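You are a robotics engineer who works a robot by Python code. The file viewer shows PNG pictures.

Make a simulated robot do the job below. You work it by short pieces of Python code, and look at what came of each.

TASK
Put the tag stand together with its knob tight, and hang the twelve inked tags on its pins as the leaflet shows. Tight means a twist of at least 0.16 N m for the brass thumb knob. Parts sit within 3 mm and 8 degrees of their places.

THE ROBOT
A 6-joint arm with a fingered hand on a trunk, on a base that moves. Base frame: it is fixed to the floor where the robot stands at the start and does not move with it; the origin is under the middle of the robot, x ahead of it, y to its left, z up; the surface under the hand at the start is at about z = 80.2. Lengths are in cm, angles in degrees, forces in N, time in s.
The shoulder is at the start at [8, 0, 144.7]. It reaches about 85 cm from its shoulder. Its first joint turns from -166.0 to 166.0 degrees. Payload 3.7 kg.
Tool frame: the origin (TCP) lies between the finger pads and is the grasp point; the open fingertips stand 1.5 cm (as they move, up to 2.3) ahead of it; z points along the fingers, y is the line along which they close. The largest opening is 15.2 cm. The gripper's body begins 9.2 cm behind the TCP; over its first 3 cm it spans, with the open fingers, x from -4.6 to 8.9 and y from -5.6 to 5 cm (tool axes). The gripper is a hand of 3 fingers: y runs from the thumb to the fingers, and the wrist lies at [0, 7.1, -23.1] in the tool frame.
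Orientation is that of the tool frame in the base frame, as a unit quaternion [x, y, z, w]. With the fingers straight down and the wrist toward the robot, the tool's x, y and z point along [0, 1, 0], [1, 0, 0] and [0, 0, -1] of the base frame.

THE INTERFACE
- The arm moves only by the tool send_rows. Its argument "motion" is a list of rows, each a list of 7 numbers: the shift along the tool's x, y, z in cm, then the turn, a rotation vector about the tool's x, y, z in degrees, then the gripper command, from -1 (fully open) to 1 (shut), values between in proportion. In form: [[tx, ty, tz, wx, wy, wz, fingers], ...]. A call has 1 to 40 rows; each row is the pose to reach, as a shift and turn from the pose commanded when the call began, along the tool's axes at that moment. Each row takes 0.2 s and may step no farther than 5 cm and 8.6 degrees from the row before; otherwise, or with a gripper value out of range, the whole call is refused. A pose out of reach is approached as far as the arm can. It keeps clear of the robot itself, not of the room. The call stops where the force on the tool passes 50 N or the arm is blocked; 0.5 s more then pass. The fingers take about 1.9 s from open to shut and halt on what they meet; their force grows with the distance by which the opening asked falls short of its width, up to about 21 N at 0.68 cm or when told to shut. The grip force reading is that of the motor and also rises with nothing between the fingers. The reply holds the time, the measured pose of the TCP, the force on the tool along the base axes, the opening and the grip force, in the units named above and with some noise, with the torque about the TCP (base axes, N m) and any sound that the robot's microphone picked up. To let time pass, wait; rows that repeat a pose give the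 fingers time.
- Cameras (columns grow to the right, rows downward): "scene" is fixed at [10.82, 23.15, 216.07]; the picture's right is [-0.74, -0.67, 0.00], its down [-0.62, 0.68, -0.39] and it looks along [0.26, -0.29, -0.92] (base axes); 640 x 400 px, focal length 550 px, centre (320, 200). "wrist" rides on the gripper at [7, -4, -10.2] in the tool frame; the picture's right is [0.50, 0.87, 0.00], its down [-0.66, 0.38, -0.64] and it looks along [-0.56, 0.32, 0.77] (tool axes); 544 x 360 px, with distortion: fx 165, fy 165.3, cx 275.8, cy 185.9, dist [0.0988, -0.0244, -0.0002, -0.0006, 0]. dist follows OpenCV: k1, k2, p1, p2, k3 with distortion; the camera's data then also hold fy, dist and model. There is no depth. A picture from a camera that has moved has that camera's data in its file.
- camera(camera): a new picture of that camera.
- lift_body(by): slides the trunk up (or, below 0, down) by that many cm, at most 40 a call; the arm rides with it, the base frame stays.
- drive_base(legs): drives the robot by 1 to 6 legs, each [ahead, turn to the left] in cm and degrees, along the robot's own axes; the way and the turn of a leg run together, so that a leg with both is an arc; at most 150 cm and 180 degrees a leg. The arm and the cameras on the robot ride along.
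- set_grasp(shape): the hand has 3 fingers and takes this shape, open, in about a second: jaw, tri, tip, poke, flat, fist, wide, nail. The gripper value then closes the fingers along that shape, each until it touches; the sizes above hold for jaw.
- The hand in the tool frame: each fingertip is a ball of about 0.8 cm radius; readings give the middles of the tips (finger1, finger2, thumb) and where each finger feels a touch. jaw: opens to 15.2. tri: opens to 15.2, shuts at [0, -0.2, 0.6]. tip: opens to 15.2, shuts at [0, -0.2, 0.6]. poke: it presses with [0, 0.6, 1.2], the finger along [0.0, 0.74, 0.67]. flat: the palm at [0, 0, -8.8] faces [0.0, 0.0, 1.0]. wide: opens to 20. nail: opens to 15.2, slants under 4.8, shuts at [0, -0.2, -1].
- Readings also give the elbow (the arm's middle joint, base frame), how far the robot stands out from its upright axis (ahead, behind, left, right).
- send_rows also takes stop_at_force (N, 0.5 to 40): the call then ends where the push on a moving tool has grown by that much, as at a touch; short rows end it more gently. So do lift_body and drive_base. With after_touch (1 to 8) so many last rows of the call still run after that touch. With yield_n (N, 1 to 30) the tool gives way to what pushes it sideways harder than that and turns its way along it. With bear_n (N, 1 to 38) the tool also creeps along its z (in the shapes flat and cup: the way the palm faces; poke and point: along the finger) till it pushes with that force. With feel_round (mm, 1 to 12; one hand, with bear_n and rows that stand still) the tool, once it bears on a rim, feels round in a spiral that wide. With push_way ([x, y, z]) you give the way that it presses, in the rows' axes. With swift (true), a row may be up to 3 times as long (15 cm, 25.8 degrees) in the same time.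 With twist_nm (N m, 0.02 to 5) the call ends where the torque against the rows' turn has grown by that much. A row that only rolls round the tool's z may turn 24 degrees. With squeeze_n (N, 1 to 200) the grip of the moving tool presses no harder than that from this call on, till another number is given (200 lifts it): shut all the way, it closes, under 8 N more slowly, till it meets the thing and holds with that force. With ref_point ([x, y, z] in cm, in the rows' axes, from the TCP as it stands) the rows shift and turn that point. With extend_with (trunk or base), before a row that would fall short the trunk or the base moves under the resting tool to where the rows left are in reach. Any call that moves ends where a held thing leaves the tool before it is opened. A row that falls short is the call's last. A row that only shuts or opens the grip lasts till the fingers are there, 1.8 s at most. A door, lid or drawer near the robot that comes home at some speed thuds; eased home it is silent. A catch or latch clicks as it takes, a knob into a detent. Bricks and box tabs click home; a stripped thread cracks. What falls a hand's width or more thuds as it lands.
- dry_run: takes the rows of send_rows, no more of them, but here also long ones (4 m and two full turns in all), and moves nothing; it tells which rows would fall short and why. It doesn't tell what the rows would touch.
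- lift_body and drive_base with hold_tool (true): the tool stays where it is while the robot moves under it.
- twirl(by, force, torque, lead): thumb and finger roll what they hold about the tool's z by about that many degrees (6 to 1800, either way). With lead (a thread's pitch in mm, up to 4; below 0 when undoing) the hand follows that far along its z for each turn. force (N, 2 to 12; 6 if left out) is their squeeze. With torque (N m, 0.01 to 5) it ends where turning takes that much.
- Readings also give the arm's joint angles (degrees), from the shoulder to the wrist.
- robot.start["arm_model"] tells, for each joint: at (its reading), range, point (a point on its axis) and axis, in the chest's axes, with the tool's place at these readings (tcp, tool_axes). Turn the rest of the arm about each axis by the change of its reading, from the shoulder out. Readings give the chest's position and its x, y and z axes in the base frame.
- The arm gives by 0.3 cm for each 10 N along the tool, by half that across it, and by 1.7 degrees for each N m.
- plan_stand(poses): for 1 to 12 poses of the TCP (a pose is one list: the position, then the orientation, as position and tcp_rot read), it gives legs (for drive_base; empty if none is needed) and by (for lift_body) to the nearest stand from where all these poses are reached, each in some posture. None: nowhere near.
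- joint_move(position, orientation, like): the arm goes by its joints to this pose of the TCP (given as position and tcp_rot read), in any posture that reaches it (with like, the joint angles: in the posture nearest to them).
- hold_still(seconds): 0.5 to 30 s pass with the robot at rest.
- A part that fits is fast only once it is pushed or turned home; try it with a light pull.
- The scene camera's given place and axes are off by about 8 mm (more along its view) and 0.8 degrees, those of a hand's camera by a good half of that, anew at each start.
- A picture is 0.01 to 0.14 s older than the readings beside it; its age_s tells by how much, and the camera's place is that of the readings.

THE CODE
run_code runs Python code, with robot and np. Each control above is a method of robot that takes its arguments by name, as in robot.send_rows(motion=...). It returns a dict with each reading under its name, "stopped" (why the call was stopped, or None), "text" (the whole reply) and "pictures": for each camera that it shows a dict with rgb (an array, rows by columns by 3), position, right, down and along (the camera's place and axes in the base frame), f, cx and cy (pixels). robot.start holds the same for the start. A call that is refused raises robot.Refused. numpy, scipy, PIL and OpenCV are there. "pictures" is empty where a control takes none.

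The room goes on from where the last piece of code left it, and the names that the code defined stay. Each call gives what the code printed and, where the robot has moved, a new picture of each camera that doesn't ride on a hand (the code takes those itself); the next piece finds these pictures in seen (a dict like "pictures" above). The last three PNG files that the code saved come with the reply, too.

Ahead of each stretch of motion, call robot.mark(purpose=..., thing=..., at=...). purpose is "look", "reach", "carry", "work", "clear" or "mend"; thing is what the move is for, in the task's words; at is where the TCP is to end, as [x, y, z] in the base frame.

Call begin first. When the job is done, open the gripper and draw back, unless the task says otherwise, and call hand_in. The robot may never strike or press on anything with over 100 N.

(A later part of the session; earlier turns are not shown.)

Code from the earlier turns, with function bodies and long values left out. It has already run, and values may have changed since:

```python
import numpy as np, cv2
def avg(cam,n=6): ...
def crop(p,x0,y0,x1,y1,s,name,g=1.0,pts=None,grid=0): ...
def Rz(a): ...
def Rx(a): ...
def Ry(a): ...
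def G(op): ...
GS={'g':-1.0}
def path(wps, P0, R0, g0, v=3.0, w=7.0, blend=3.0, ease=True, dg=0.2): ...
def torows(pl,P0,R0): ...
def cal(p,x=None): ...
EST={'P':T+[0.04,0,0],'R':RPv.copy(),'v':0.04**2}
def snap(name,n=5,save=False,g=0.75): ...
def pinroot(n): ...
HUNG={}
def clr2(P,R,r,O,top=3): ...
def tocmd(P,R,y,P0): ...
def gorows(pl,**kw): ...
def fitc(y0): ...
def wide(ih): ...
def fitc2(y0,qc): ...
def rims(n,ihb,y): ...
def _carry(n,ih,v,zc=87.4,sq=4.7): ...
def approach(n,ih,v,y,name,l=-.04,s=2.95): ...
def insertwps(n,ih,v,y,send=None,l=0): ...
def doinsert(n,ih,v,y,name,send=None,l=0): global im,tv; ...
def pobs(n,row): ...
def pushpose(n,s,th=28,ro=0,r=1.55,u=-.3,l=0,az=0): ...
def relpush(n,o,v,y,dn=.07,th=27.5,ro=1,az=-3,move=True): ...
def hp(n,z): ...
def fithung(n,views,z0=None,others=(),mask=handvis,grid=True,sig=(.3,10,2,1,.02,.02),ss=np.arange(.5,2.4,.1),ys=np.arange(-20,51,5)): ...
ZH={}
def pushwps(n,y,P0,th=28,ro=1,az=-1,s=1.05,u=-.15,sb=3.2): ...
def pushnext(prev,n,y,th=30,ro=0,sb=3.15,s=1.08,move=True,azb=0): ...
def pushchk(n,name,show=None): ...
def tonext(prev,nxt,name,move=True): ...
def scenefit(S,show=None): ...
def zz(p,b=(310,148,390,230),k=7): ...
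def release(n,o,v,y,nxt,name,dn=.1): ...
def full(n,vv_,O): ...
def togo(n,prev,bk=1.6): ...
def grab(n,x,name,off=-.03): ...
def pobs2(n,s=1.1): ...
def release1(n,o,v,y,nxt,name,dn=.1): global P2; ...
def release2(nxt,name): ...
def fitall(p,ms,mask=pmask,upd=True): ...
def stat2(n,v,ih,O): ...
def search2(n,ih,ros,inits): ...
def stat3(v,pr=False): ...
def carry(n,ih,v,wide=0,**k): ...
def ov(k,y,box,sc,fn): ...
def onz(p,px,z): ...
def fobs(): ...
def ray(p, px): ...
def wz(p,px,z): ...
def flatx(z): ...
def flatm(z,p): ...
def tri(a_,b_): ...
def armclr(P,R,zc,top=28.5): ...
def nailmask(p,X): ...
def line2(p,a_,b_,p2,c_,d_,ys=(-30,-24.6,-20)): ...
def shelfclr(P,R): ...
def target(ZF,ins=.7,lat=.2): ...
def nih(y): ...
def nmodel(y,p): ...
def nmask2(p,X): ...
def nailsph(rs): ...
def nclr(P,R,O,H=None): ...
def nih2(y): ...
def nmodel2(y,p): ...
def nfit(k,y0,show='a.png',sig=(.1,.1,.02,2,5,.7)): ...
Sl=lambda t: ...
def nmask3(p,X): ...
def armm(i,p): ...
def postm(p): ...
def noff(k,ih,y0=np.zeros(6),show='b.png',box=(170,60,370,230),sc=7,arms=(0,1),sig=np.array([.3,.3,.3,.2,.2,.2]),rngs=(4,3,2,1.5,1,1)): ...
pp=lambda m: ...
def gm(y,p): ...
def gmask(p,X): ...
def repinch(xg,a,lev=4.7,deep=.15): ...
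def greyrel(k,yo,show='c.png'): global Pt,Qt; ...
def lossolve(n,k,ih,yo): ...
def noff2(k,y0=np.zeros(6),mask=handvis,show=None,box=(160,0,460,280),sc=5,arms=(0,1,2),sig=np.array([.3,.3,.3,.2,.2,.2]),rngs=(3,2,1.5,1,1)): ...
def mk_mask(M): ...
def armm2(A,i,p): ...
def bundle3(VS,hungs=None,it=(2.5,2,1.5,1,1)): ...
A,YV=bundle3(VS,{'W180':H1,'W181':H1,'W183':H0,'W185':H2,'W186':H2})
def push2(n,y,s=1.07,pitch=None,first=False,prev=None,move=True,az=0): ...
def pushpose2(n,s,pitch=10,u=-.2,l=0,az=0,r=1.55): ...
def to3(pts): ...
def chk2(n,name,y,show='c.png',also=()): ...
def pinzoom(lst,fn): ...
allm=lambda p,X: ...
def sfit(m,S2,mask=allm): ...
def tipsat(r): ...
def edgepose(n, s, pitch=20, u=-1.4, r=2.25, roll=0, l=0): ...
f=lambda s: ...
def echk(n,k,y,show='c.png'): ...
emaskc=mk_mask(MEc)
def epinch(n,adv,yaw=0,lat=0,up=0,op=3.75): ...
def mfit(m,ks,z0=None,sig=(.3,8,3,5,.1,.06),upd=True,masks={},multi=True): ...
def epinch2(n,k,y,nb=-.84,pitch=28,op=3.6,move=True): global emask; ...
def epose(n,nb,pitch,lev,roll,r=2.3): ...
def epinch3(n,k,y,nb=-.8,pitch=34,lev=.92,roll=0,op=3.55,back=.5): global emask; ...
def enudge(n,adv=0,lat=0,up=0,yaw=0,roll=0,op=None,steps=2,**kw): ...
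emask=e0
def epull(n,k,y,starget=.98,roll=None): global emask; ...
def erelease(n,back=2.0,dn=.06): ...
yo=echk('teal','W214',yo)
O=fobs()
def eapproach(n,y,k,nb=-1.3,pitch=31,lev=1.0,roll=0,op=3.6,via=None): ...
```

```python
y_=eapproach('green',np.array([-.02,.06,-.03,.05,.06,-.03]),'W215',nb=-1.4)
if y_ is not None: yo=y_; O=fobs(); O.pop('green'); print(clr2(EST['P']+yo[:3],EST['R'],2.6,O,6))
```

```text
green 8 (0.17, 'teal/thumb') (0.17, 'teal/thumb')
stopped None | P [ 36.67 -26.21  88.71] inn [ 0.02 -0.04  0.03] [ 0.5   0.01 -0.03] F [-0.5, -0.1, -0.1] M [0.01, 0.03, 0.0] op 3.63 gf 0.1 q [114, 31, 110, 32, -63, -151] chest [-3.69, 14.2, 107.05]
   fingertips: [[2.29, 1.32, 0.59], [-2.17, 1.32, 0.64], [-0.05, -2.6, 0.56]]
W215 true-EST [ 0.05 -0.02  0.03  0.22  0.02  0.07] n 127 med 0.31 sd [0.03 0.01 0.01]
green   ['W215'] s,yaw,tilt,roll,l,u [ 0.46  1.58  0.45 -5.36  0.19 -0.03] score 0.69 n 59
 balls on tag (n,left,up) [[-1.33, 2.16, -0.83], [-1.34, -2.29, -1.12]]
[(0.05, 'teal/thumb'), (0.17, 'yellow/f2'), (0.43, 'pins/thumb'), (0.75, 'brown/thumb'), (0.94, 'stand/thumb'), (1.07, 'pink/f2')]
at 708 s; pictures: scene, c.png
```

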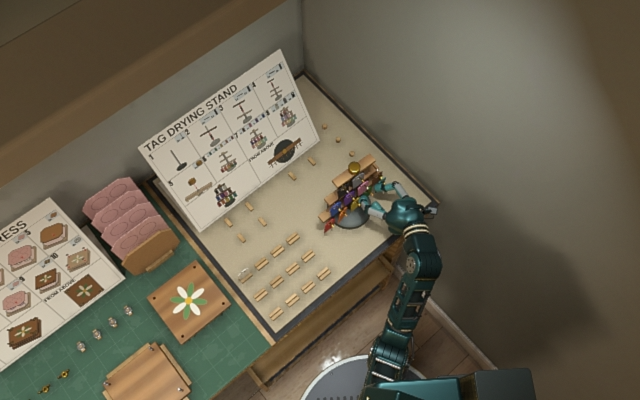

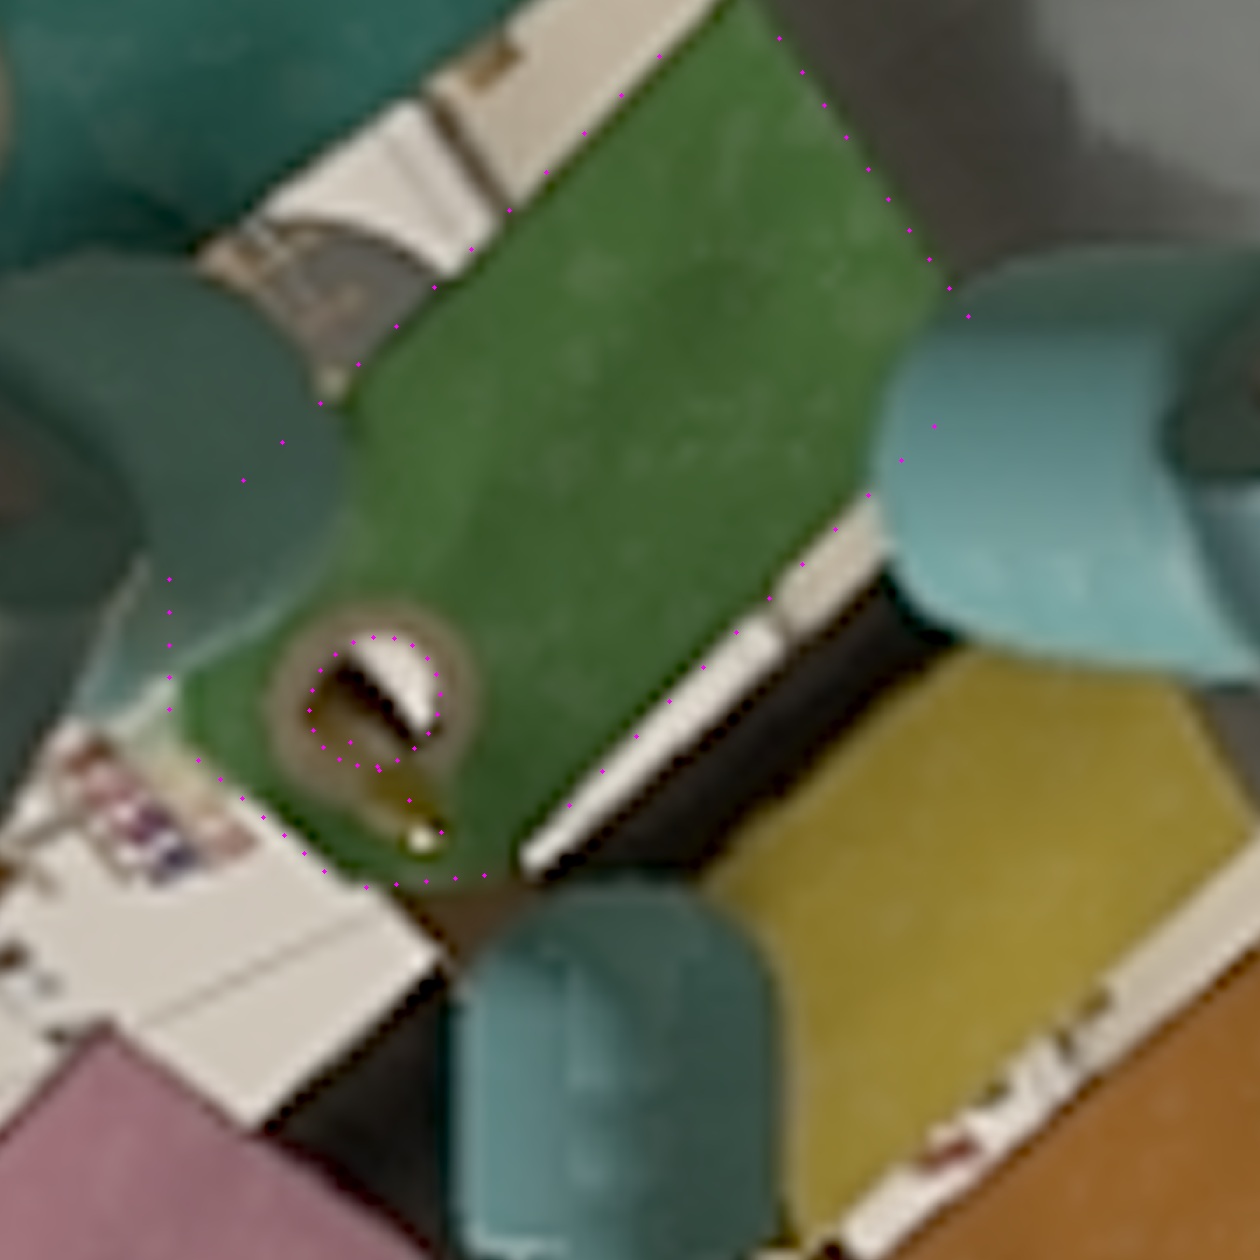

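```python
r=enudge('green',adv=.58,lat=.07,up=-.05,steps=4)
p=snap('W216',6); yo=echk('green','W216',yo); print(clr2(EST['P']+yo[:3],EST['R'],2.6,O,6))
```

```text
stopped None | P [ 37.28 -26.21  88.68] inn [0.07 0.04 0.06] [ 0.2  -0.01 -0.08] F [0.1, -0.2, -0.3] M [0.01, -0.01, 0.02] op 3.63 gf 0.0 q [114, 31, 109, 32, -62, -151] chest [-3.69, 14.21, 107.05]
   fingertips: [[2.29, 1.32, 0.59], [-2.17, 1.32, 0.64], [-0.05, -2.6, 0.56]]
W216 true-EST [ 0.04 -0.03  0.03  0.1   0.01  0.02] n 133 med 0.36 sd [0.03 0.01 0.01]
green   ['W216'] s,yaw,tilt,roll,l,u [ 0.4   1.72  1.54 -6.    0.21 -0.04] score 0.72 n 57
 balls on tag (n,left,up) [[-0.79, 2.21, -0.84], [-0.82, -2.23, -1.18]]
[(-0.35, 'yellow/f2'), (-0.34, 'teal/thumb'), (0.2, 'pins/f2'), (0.31, 'brown/thumb'), (0.35, 'stand/thumb'), (0.54, 'pink/f2')]
at 710 s; pictures: scene, c.png
```

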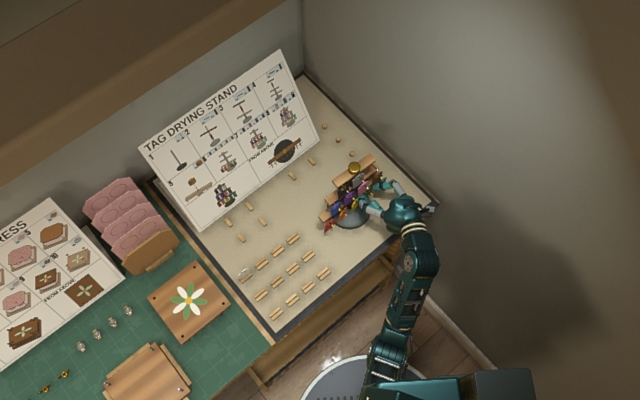

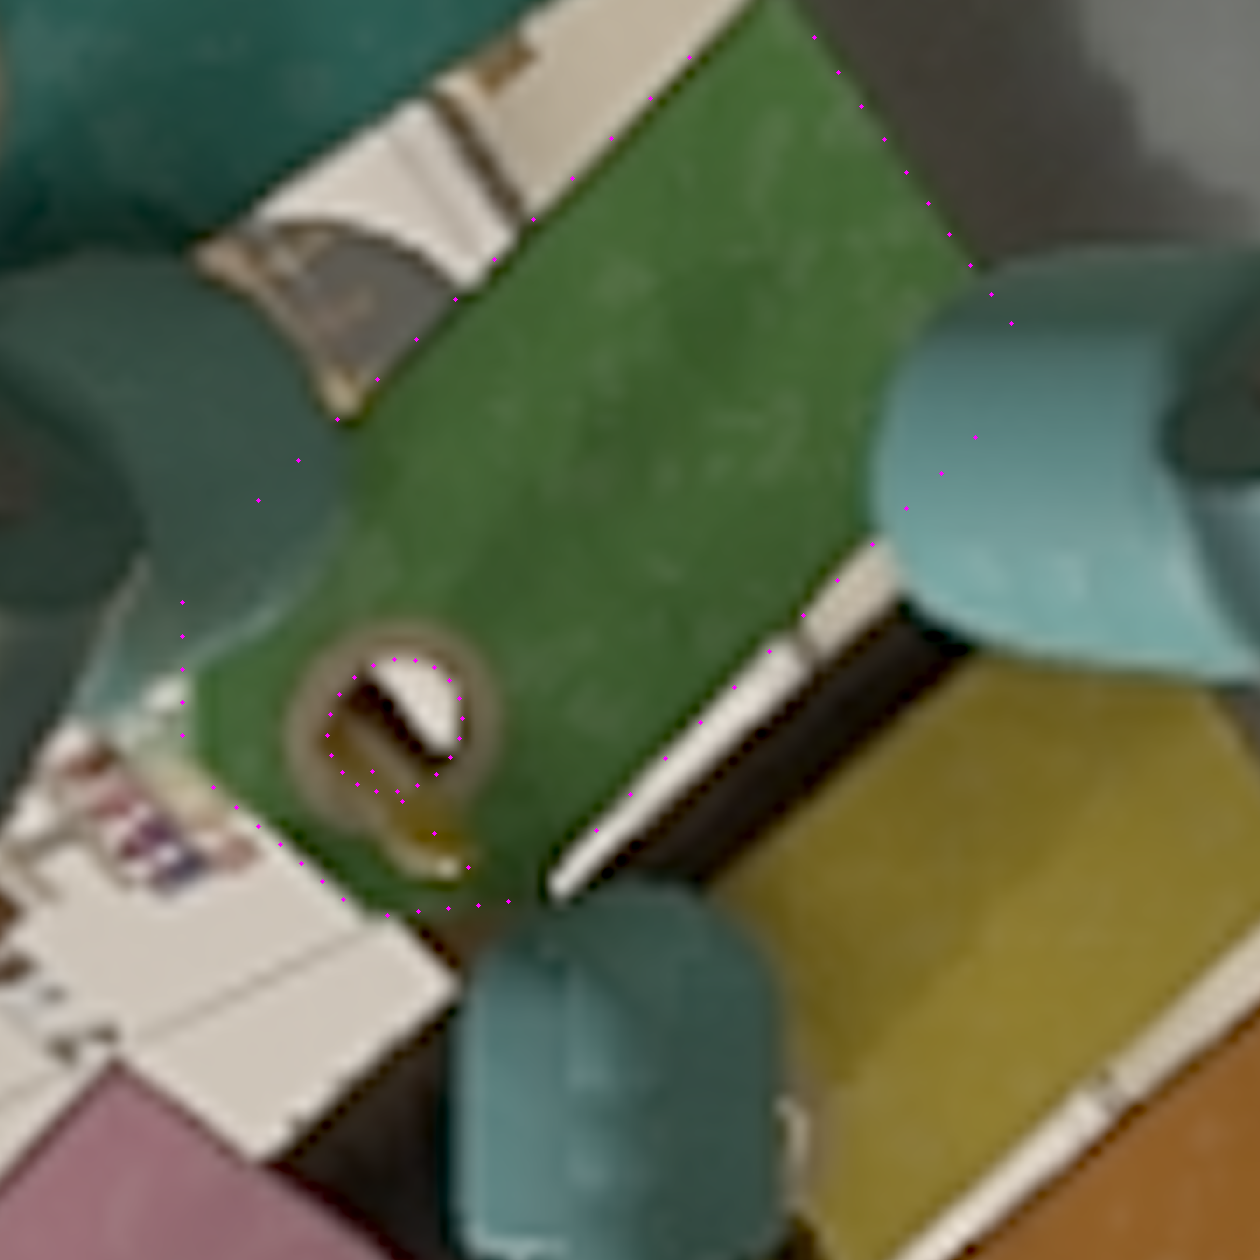

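```python
P0=EST['P'].copy(); R0=EST['R'].copy(); Rb=pinroot('green')[1]; P1=P0+Rb@[.1,0,-.02]
r=gorows([(P1,R0,GS['g']),(P1,R0,G(2.5)),(P1,R0,G(2.5))],squeeze_n=3)
snap('W217',6); e0=emask; emask=emaskc; yo=echk('green','W217',yo); emask=e0
```

```text
stopped None | P [ 37.39 -26.24  88.72] inn [ 0.07 -0.07  0.21] [ 0.11  0.01 -0.03] F [1.2, -0.1, 0.7] M [0.0, -0.02, 0.02] op 2.55 gf 1.6 q [113, 32, 109, 31, -62, -151] chest [-3.69, 14.21, 107.05]
   mean force: [0.24, -0.1, 0.21] | fingertips: [[1.52, 0.89, 0.51], [-1.8, 0.97, 0.59], [0.01, -2.05, 0.61]] | touch: [-, [-1.85, 0.64, 1.46], [-0.43, -2.07, 1.34]]
W217 true-EST [ 0.05 -0.01  0.11  0.06 -0.01  0.03] n 126 med 0.31 sd [0.03 0.01 0.01]
green   ['W217'] s,yaw,tilt,roll,l,u [ 0.4   0.58  9.02 -7.61  0.13 -0.03] score 0.61 n 50
 balls on tag (n,left,up) [[-0.74, 1.8, -0.93], [-0.68, -1.68, -1.46]]
at 711 s; pictures: scene, c.png
```

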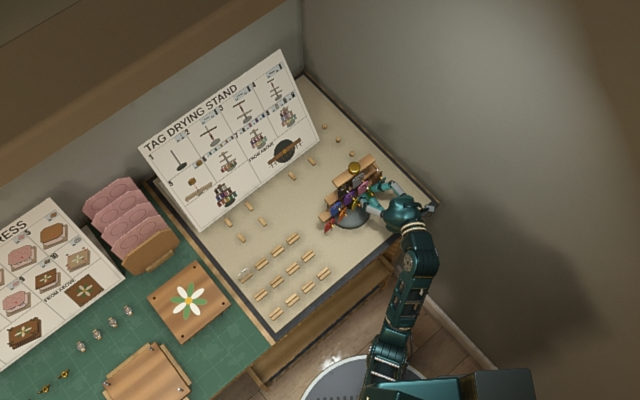

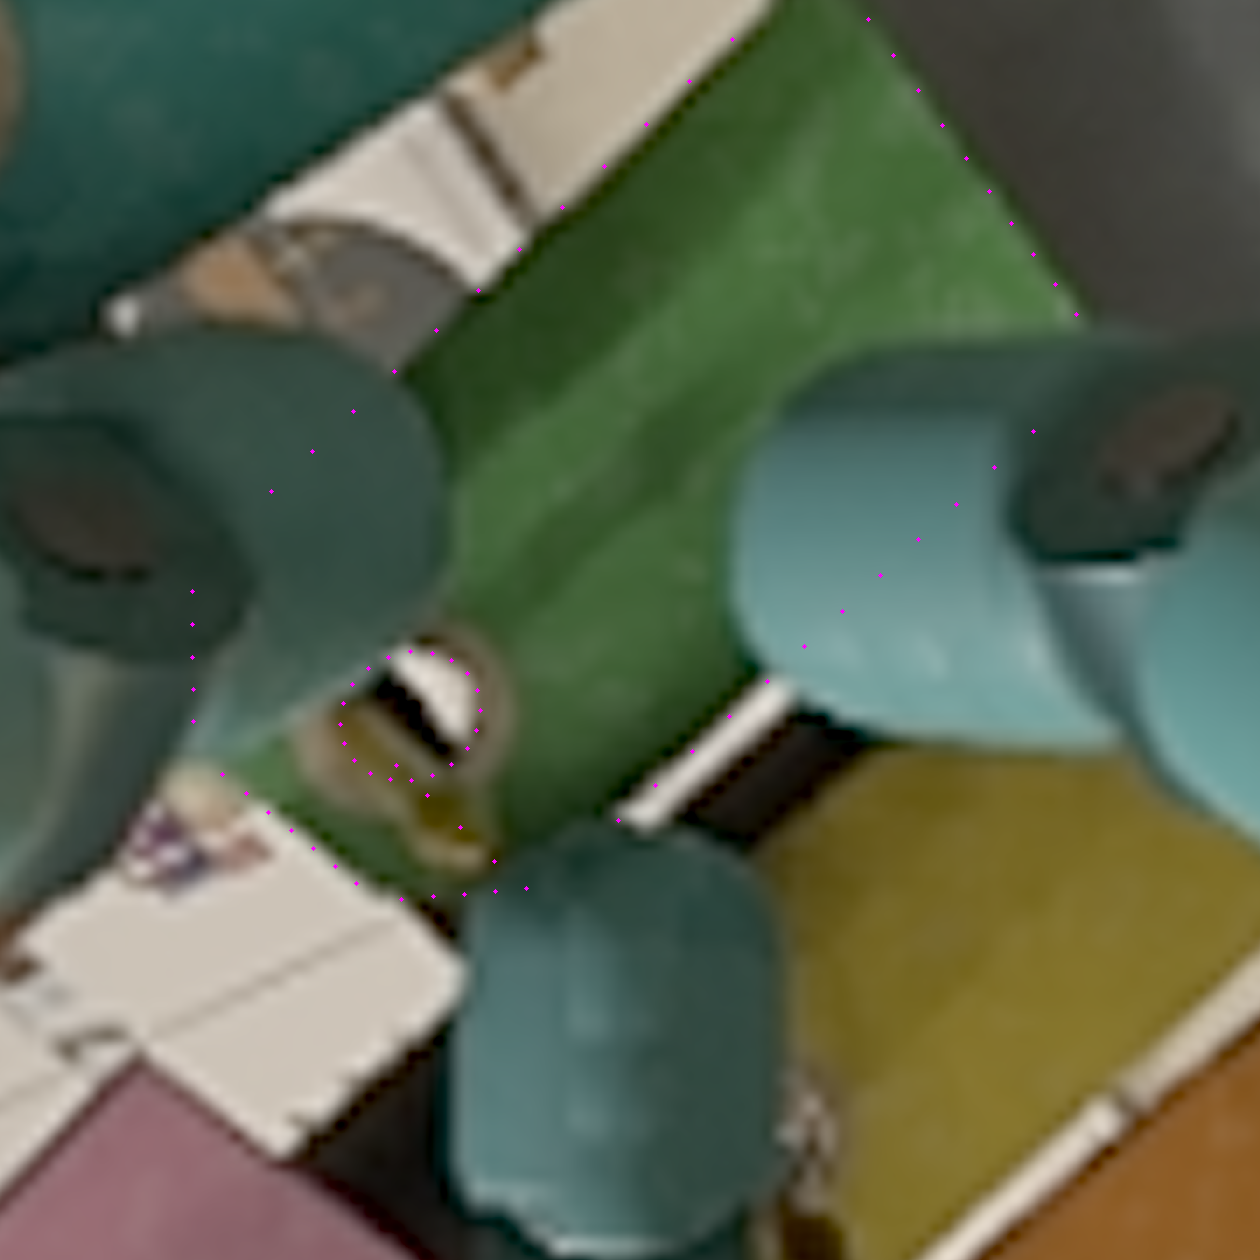

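```python
def epull(n,k,y,starget=.98,roll=None):
    global emask
    z=ZH[n]; a,Rb=pinroot(n); P0=EST['P'].copy(); R0=EST['R'].copy(); top=a+Rb@[-z[0],z[4],.16+z[5]]-y[:3]; pl=[]; D=starget-z[0]
    ts=np.linspace(0,1,int(np.ceil(D/.2))+1)[1:]; dr=0 if roll is None else roll-z[3]
    for t,up in [(.04,.1)]+[(t,.15) for t in ts]+[(1,.06)]:
        Q=Rb@Rz(-z[1]*t*.8)@Ry(-z[2]*t*.75)@Rx(dr*t)@Rb.T; pl.append((top+Q@(P0-top)+Rb@[-D*t,-np.sign(z[4])*max(0,abs(z[4])-.12)*min(1,t*3+.3),up],Q@R0,GS['g']))
    O=fobs(); O.pop(n); cl=clr2(pl[-1][0]+y[:3],pl[-1][1],2.6,O,5); print(cl)
    if any(v<.2 and k_.split('/')[0] in('pins','stand','foot','wall','table') for v,k_ in cl): print('NOT MOVED'); return y
    robot.mark(purpose='work',thing=n+' tag',at=[float(t) for t in pl[-1][0]]); r=gorows(pl); ZH[n]=np.r_[starget,0,0,z[3]+dr,np.clip(z[4],-.12,.12),0]; HUNG[n]=hp(n,ZH[n]); snap(k,6)
    e0=emask; emask=emaskc; y=echk(n,k,y); emask=e0; return y
yo=epull('green','W218',yo,1.1,roll=-6)
```

```text
[(0.07, 'teal/thumb'), (0.07, 'yellow/f2'), (0.38, 'pins/thumb'), (0.89, 'stand/thumb'), (0.95, 'brown/thumb')]
stopped None | P [ 36.81 -26.11  88.56] inn [-0.11  0.07 -0.04] [-0.37  0.04  0.01] F [-0.2, -0.5, 0.6] M [-0.03, -0.01, 0.03] op 2.42 gf 1.5 q [115, 28, 109, 37, -55, -151] chest [-3.7, 14.22, 107.05]
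   fingertips: [[1.63, 0.91, 0.48], [-1.77, 1.05, 0.55], [0.01, -2.05, 0.61]] | touch: [-, [-1.89, 0.67, 1.43], [-0.29, -2.03, 1.42]]
W218 true-EST [ 0.02  0.05  0.04 -0.12  0.07  0.04] n 113 med 0.41 sd [0.04 0.02 0.01]
green   ['W218'] s,yaw,tilt,roll,l,u [ 1.08  2.93  4.29 -5.18  0.22 -0.03] score 0.61 n 50
 balls on tag (n,left,up) [[-0.79, 1.88, -1.04], [-0.83, -1.67, -1.48]]
at 713 s; pictures: scene, c.png
```

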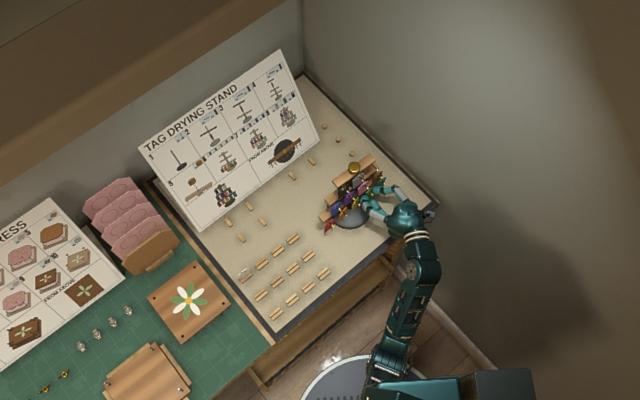

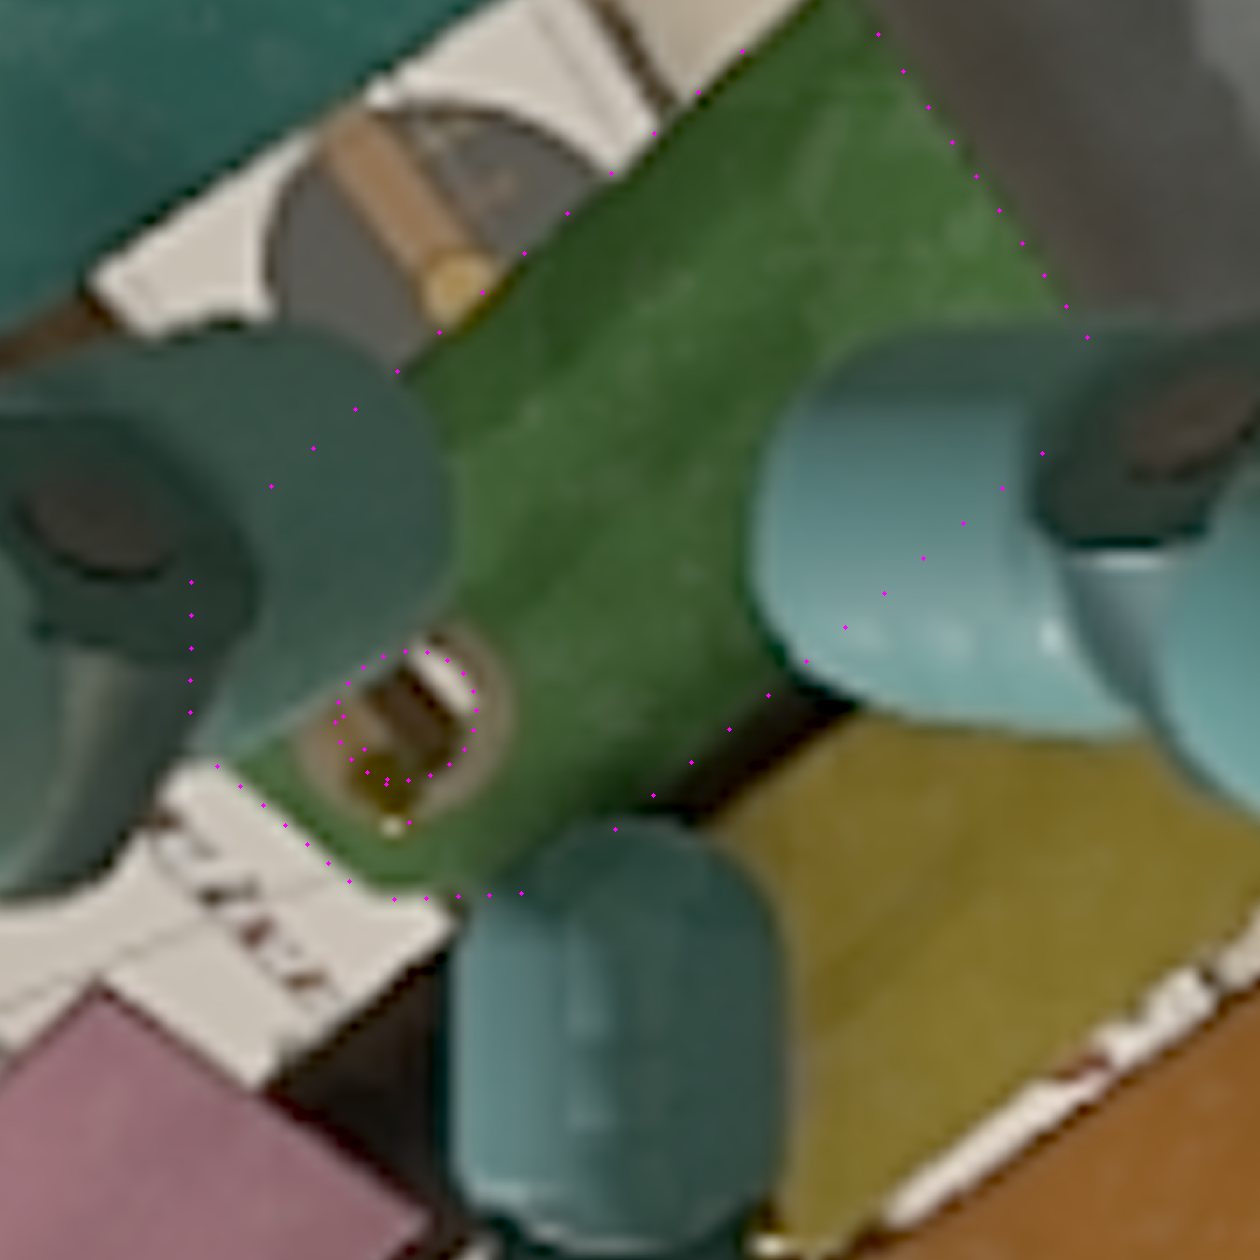

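```python
robot.mark(purpose='clear',thing='green tag',at=[float(t) for t in EST['P']-pinroot('green')[1][:,0]*1.9]); r=gorows(erelease('green',1.9,dn=.02))
ZH['green']=np.array([1.05,0,0,-5,.2,-.03]); p=snap('W219',8,True); yo=echk('green','W219',yo,show=None)
def mfit2(m,ks,masks,yaws=(-18,-9,0,9,18),**kw):
    import io,contextlib; best=None
    for yw in yaws:
        z0=ZH[m].copy(); z0[1]=yw; z0[2]=0; b=io.StringIO()
        with contextlib.redirect_stdout(b): z=mfit(m,ks,z0=z0,masks=masks,upd=False,multi=(yw==0),sig=(.3,10,3,5,.1,.06),**kw)
        q=float(b.getvalue().split('score')[1].split()[0])
        if best is None or q>best[0]: best=(q,z,b.getvalue())
    print(best[2],end=''); ZH[m]=best[1]; HUNG[m]=hp(m,ZH[m]); return best[1]
for m in('teal','yellow','orange','red'): mfit2(m,['W219'],{'W219':emask})
for m in('brown','pink','purple'): mfit(m,['W219'],masks={'W219':emask},upd=False)
S=cal(avg('scene',8)); crop(S,312,150,395,240,12,'s.png',g=.7)
```

```text
stopped None | P [ 34.9  -25.85  88.53] inn [-0.1  -0.06 -0.07] [-0.27  0.09  0.  ] F [0.0, -0.2, 0.1] M [0.02, -0.04, 0.0] op 3.59 gf 0.0 q [118, 26, 111, 39, -57, -152] chest [-3.69, 14.21, 107.05]
   fingertips: [[2.32, 1.28, 0.56], [-2.28, 1.3, 0.57], [0.02, -2.61, 0.58]]
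W219 true-EST [-0.01  0.02  0.01 -0.13  0.16 -0.01] n 140 med 0.28 sd [0.04 0.02 0.01]
green   ['W219'] s,yaw,tilt,roll,l,u [ 1.09  1.26  1.22 -5.78  0.21 -0.02] score 0.69 n 51
 balls on tag (n,left,up) [[-2.68, 2.3, -0.76], [-2.69, -2.2, -1.37]]
teal    ['W219'] s,yaw,tilt,roll,l,u [ 0.6  -7.05  3.58  2.66 -0.07  0.  ] score 0.64 n 71
yellow  ['W219'] s,yaw,tilt,roll,l,u [ 1.17 16.07 -0.44  1.46 -0.22  0.03] score 0.63 n 24
orange  ['W219'] s,yaw,tilt,roll,l,u [ 0.93 12.05  2.73  2.24 -0.18 -0.02] score 0.70 n 60
red     ['W219'] s,yaw,tilt,roll,l,u [ 0.97  0.22  1.08  4.32 -0.15 -0.07] score 0.66 n 71
brown   ['W219'] s,yaw,tilt,roll,l,u [ 1.01  1.22 -2.06 -4.15  0.1  -0.09] score 0.29 n 32
pink    ['W219'] s,yaw,tilt,roll,l,u [ 0.95  1.28 -1.07 -4.71  0.1  -0.08] score 0.67 n 71
purple  ['W219'] s,yaw,tilt,roll,l,u [ 1.07 -1.27  0.3  -5.57 -0.09 -0.12] score 0.70 n 54
at 715 s; pictures: scene, W219.png, s.png
```

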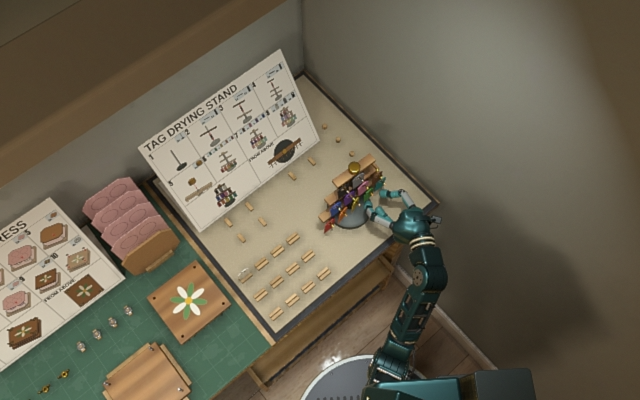

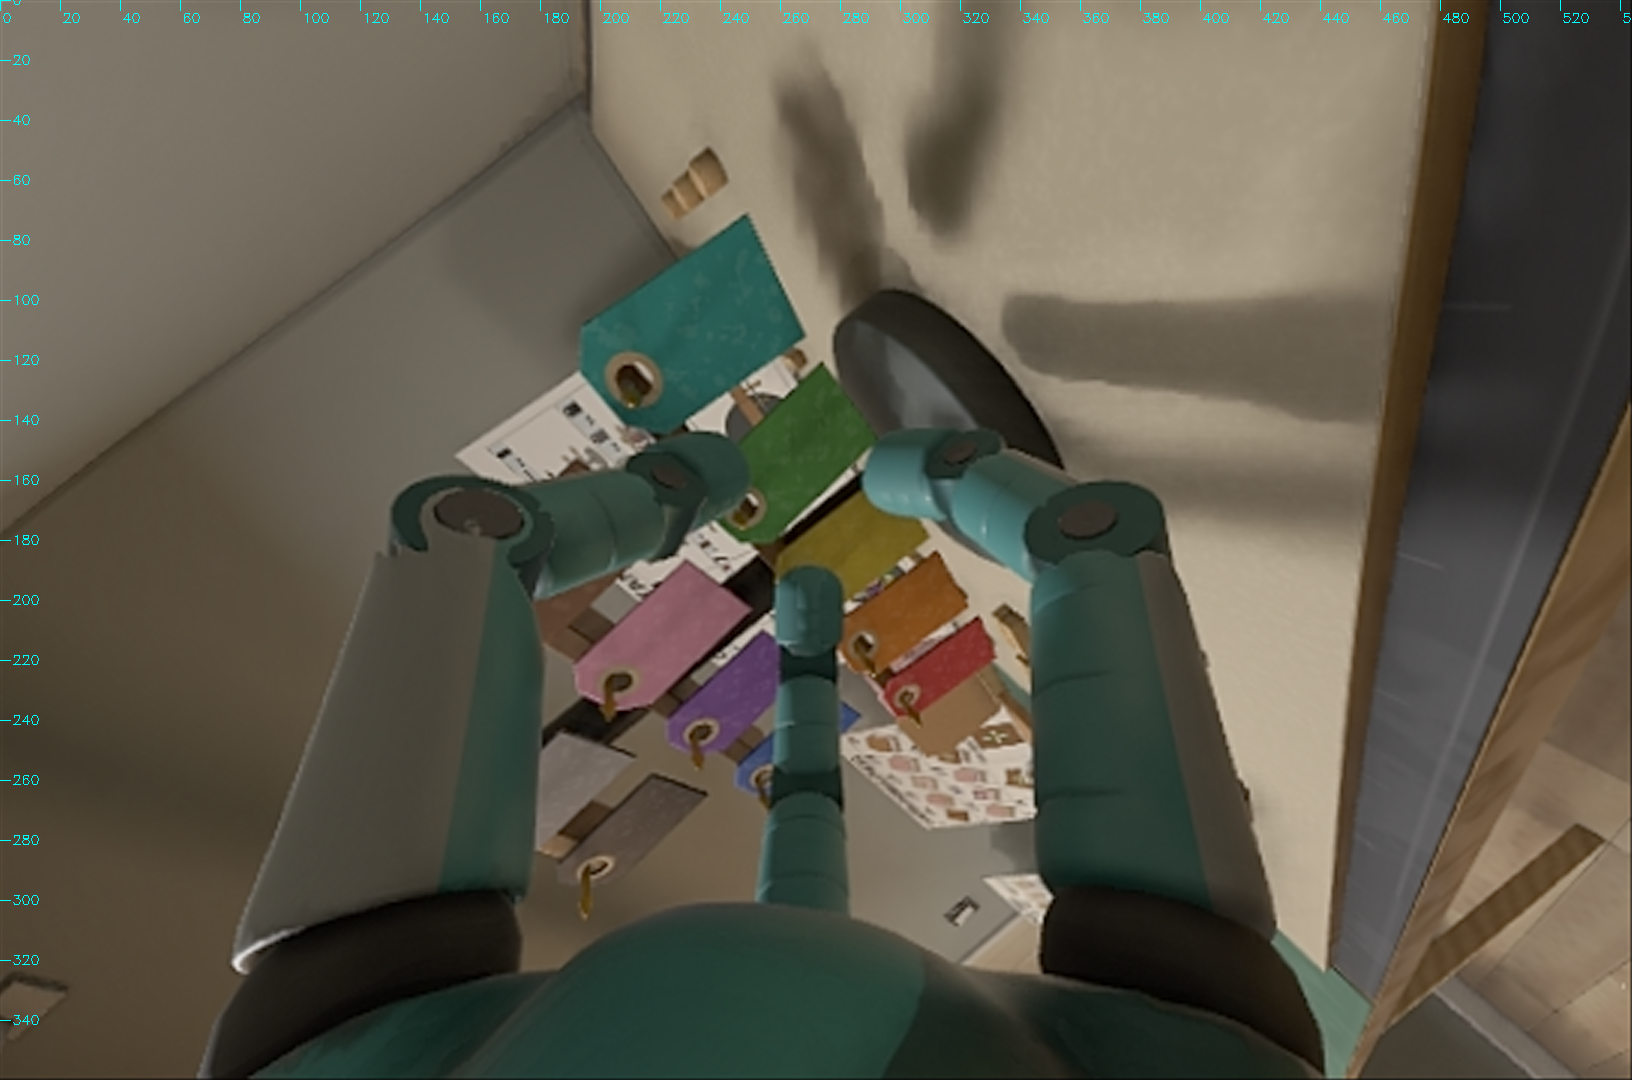

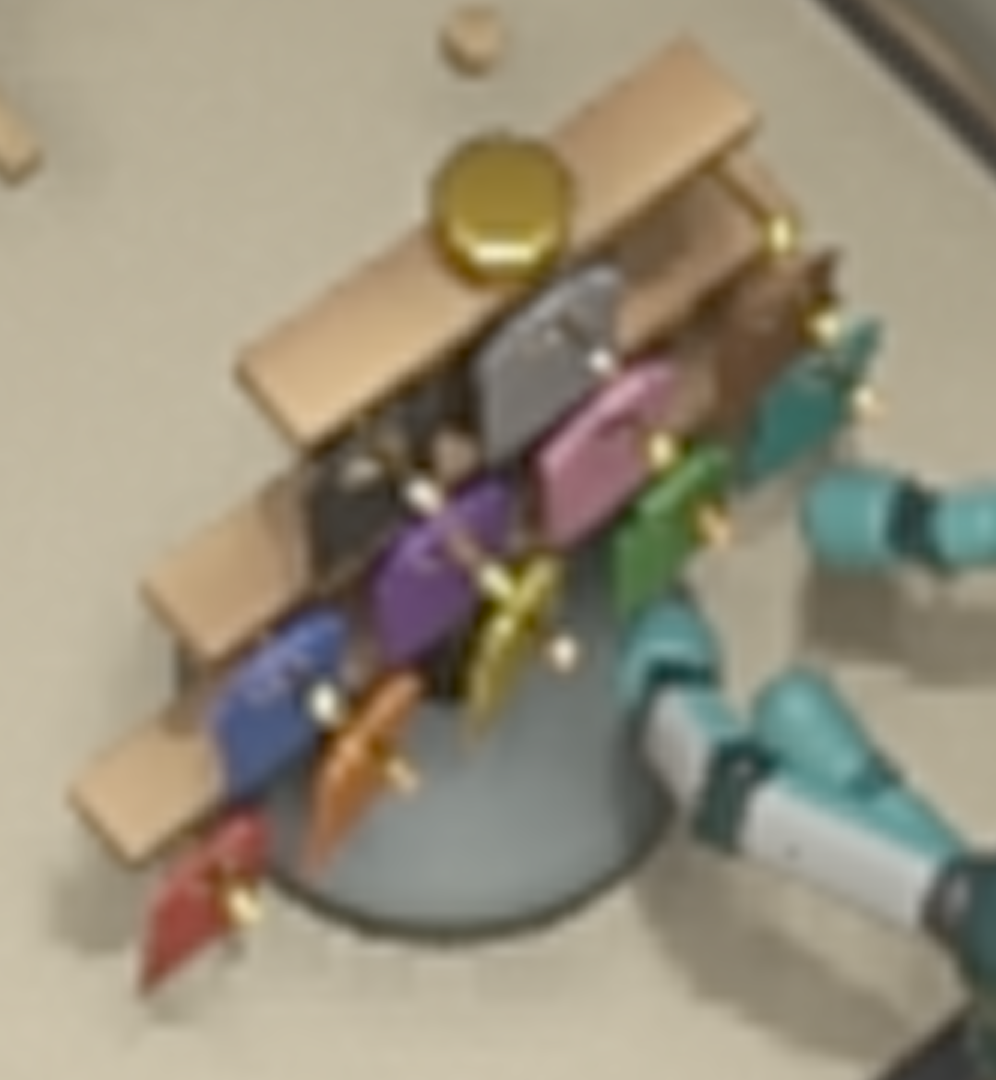

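```python
p=snap('W220',save=True); crop(cal(avg('scene',4)),312,150,395,240,12,'s.png',g=.7)
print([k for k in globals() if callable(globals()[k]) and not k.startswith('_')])
```

```text
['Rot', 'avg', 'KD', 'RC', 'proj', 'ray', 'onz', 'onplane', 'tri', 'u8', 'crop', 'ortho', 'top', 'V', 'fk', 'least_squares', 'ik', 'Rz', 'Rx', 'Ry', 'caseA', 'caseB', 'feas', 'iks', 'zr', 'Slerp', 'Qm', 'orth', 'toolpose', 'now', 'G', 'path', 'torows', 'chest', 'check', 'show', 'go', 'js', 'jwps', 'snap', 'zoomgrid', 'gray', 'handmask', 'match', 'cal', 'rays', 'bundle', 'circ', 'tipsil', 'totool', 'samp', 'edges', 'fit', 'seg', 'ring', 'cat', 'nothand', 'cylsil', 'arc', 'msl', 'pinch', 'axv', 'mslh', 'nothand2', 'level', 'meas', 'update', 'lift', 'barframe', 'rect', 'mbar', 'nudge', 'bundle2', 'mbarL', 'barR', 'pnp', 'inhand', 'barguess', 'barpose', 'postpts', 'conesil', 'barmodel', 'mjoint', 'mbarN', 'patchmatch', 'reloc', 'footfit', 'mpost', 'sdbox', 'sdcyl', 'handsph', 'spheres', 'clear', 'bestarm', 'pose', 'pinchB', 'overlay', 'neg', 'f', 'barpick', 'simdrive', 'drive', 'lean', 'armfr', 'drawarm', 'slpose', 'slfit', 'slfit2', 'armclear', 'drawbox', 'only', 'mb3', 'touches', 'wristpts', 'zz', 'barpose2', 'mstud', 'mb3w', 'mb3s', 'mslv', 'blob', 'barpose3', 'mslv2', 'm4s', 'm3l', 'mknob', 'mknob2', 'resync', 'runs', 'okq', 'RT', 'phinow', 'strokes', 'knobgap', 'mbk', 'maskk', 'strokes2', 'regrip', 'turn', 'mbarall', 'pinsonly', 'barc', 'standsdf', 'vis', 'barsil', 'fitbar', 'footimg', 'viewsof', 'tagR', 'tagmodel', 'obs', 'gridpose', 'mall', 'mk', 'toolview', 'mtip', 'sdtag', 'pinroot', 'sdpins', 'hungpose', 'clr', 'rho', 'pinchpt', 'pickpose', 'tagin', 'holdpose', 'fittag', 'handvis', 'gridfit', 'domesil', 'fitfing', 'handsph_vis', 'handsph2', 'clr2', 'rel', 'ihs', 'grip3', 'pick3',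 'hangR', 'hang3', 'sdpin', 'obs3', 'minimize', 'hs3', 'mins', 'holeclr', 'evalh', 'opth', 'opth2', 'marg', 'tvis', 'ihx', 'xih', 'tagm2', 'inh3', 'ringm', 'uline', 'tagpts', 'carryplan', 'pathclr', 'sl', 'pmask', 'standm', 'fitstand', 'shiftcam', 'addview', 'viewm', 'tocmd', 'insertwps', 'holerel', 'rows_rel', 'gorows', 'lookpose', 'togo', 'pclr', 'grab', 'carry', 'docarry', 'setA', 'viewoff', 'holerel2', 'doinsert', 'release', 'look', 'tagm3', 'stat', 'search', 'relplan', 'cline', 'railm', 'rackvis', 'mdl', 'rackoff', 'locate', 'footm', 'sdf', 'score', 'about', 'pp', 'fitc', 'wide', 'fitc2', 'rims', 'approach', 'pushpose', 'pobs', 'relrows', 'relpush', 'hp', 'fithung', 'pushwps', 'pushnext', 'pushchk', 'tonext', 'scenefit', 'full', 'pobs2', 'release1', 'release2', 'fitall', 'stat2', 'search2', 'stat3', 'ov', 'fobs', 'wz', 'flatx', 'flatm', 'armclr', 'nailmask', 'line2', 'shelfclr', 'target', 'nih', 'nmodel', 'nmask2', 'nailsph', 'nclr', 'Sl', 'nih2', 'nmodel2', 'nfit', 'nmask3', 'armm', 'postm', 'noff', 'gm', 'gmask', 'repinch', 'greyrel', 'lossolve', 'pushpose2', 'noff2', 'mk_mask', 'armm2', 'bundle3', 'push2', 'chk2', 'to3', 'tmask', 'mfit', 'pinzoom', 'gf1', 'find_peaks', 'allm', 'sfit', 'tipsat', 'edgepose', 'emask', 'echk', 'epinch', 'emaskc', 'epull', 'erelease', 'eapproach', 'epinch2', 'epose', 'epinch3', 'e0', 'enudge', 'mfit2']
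at 715 s; pictures: W220.png, s.png
```

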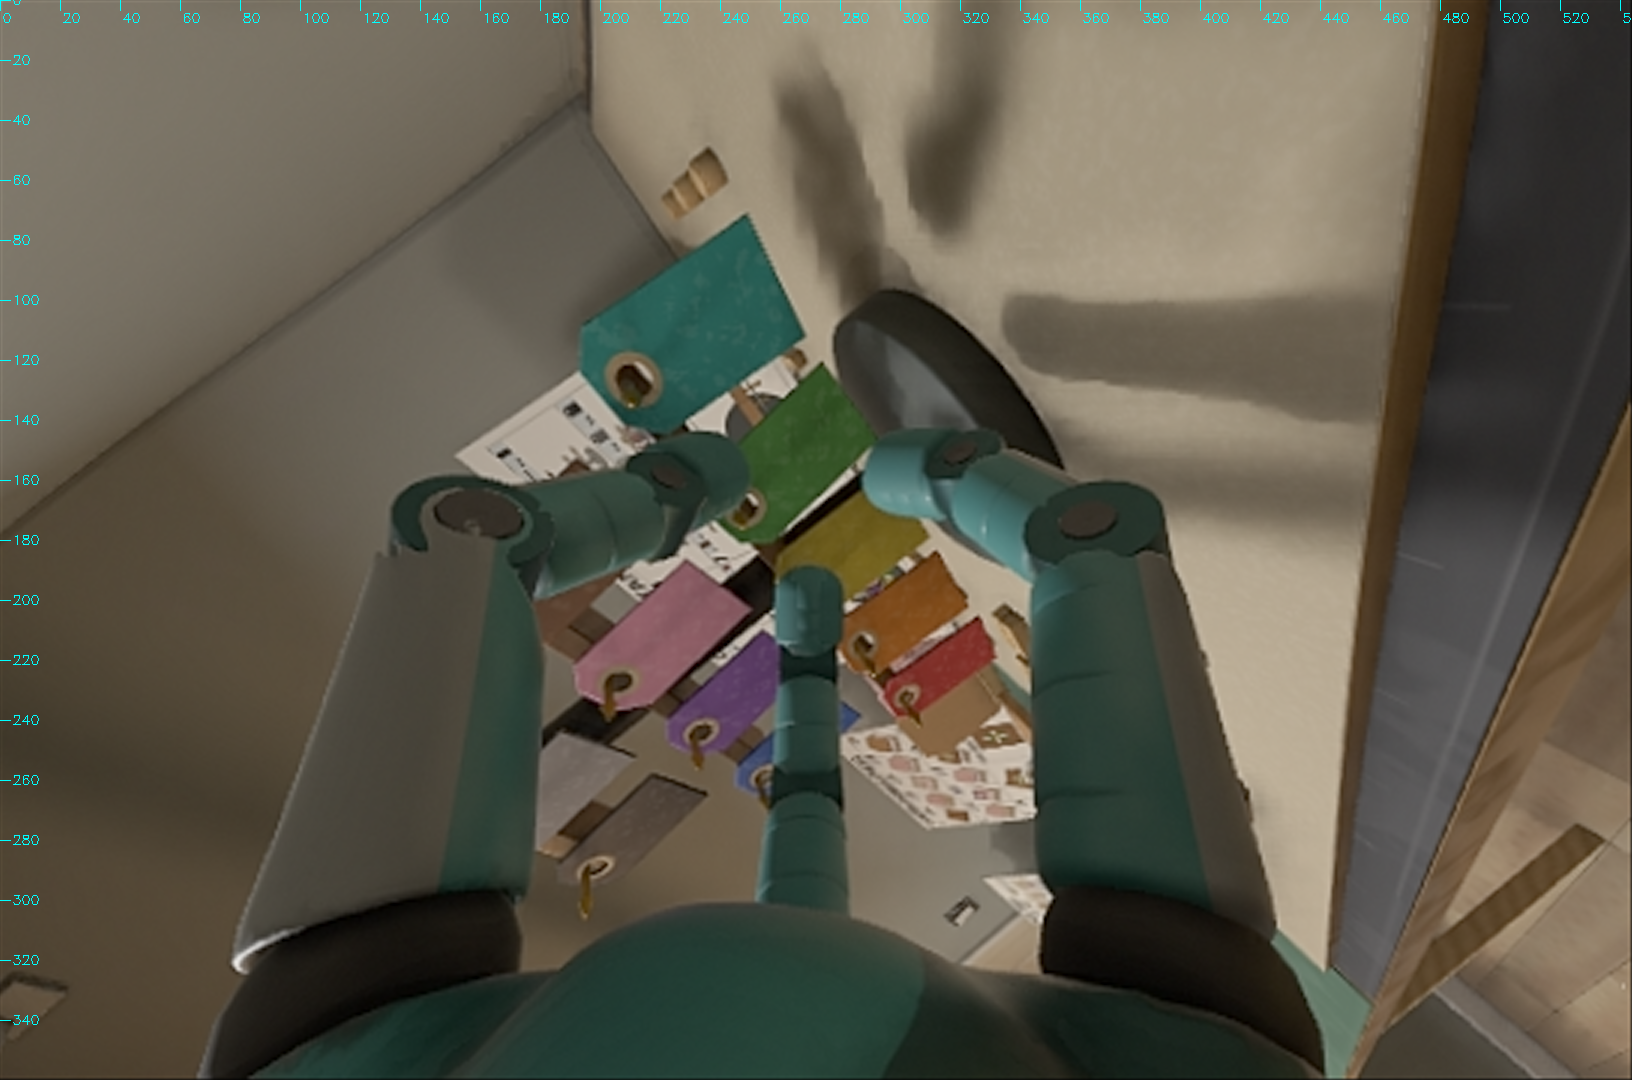

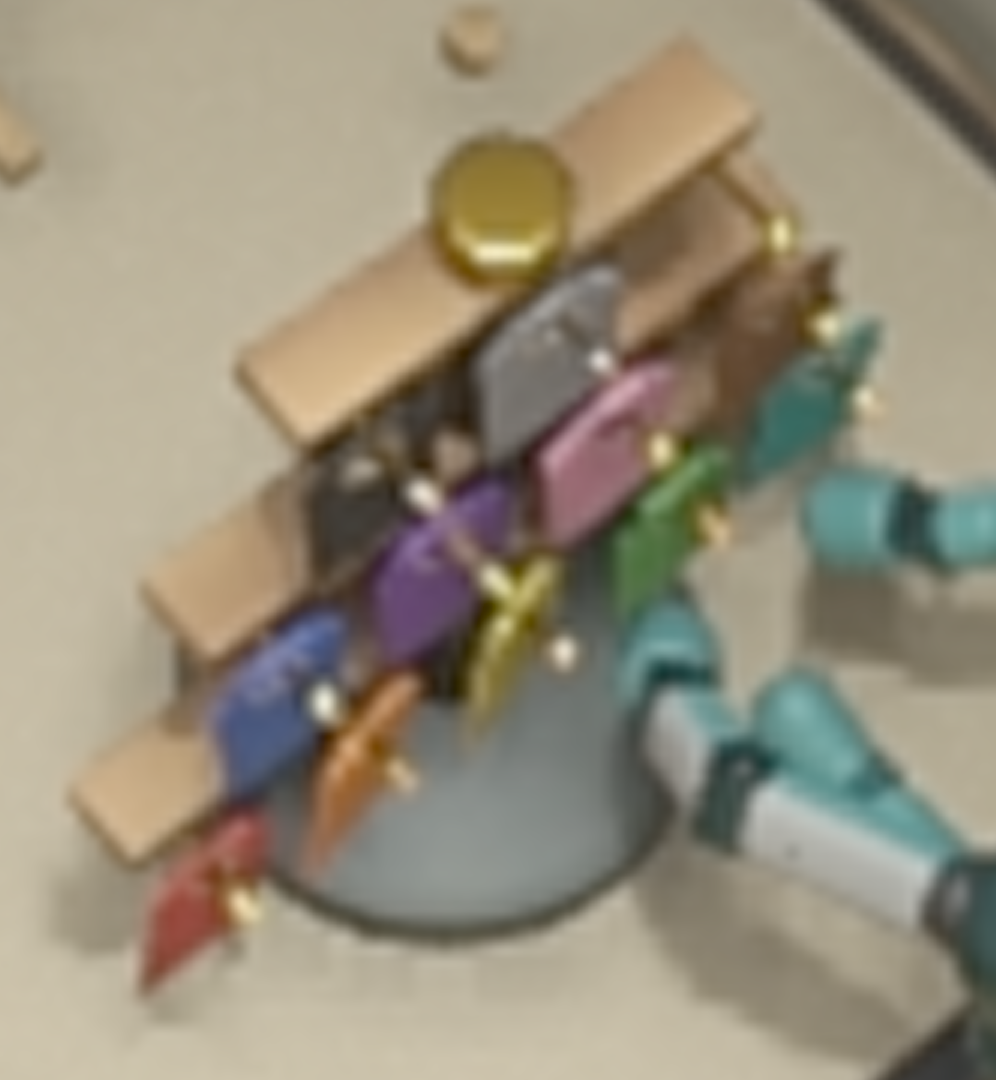

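```python
print({k:np.round(YV[k],2) for k in list(YV)[-6:]})
YV['W220']=noff2('W220',YV['W219'],mask=emask,sig=np.array([.12,.12,.1,.15,.15,.15]),rngs=(2,1.5,1,1))
for m in ['teal','green','yellow','orange','red']: mfit2(m,['W219','W220'],{'W219':emask,'W220':emask})
S=cal(avg('scene',8)); x=scenefit(S)
```

```text
{'W214': array([-0.03,  0.06, -0.12,  0.04,  0.06, -0.03]), 'W215': array([ 0.05, -0.02,  0.03,  0.22,  0.02,  0.07]), 'W216': array([ 0.04, -0.03,  0.03,  0.1 ,  0.01,  0.02]), 'W217': array([ 0.05, -0.01,  0.11,  0.06, -0.01,  0.03]), 'W218': array([ 0.02,  0.05,  0.04, -0.12,  0.07,  0.04]), 'W219': array([-0.01,  0.02,  0.01, -0.13,  0.16, -0.01])}
W220 true-EST [-0.01  0.02  0.   -0.12  0.16 -0.  ] n 142 med 0.29 sd [0.04 0.02 0.01]
teal    ['W219', 'W220'] s,yaw,tilt,roll,l,u [ 0.55 -7.45  4.7   2.33 -0.06  0.01] score 0.65 n 142
green   ['W219', 'W220'] s,yaw,tilt,roll,l,u [ 1.08  1.38  1.17 -5.74  0.21 -0.02] score 0.71 n 102
yellow  ['W219', 'W220'] s,yaw,tilt,roll,l,u [ 1.25 16.88 -1.34  1.5  -0.26  0.04] score 0.69 n 48
orange  ['W219', 'W220'] s,yaw,tilt,roll,l,u [ 0.92 12.1   3.66  1.51 -0.16 -0.01] score 0.71 n 120
red     ['W219', 'W220'] s,yaw,tilt,roll,l,u [ 0.99  0.16  1.    4.48 -0.17 -0.07] score 0.67 n 142
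fit [ 0.023 -0.077  0.925  1.296  0.07 ] n [293] med 0.32 inl 0.67
yaws [-9.94 -8.86 -8.34]
at 715 s; pictures: none, as the robot has not moved
```

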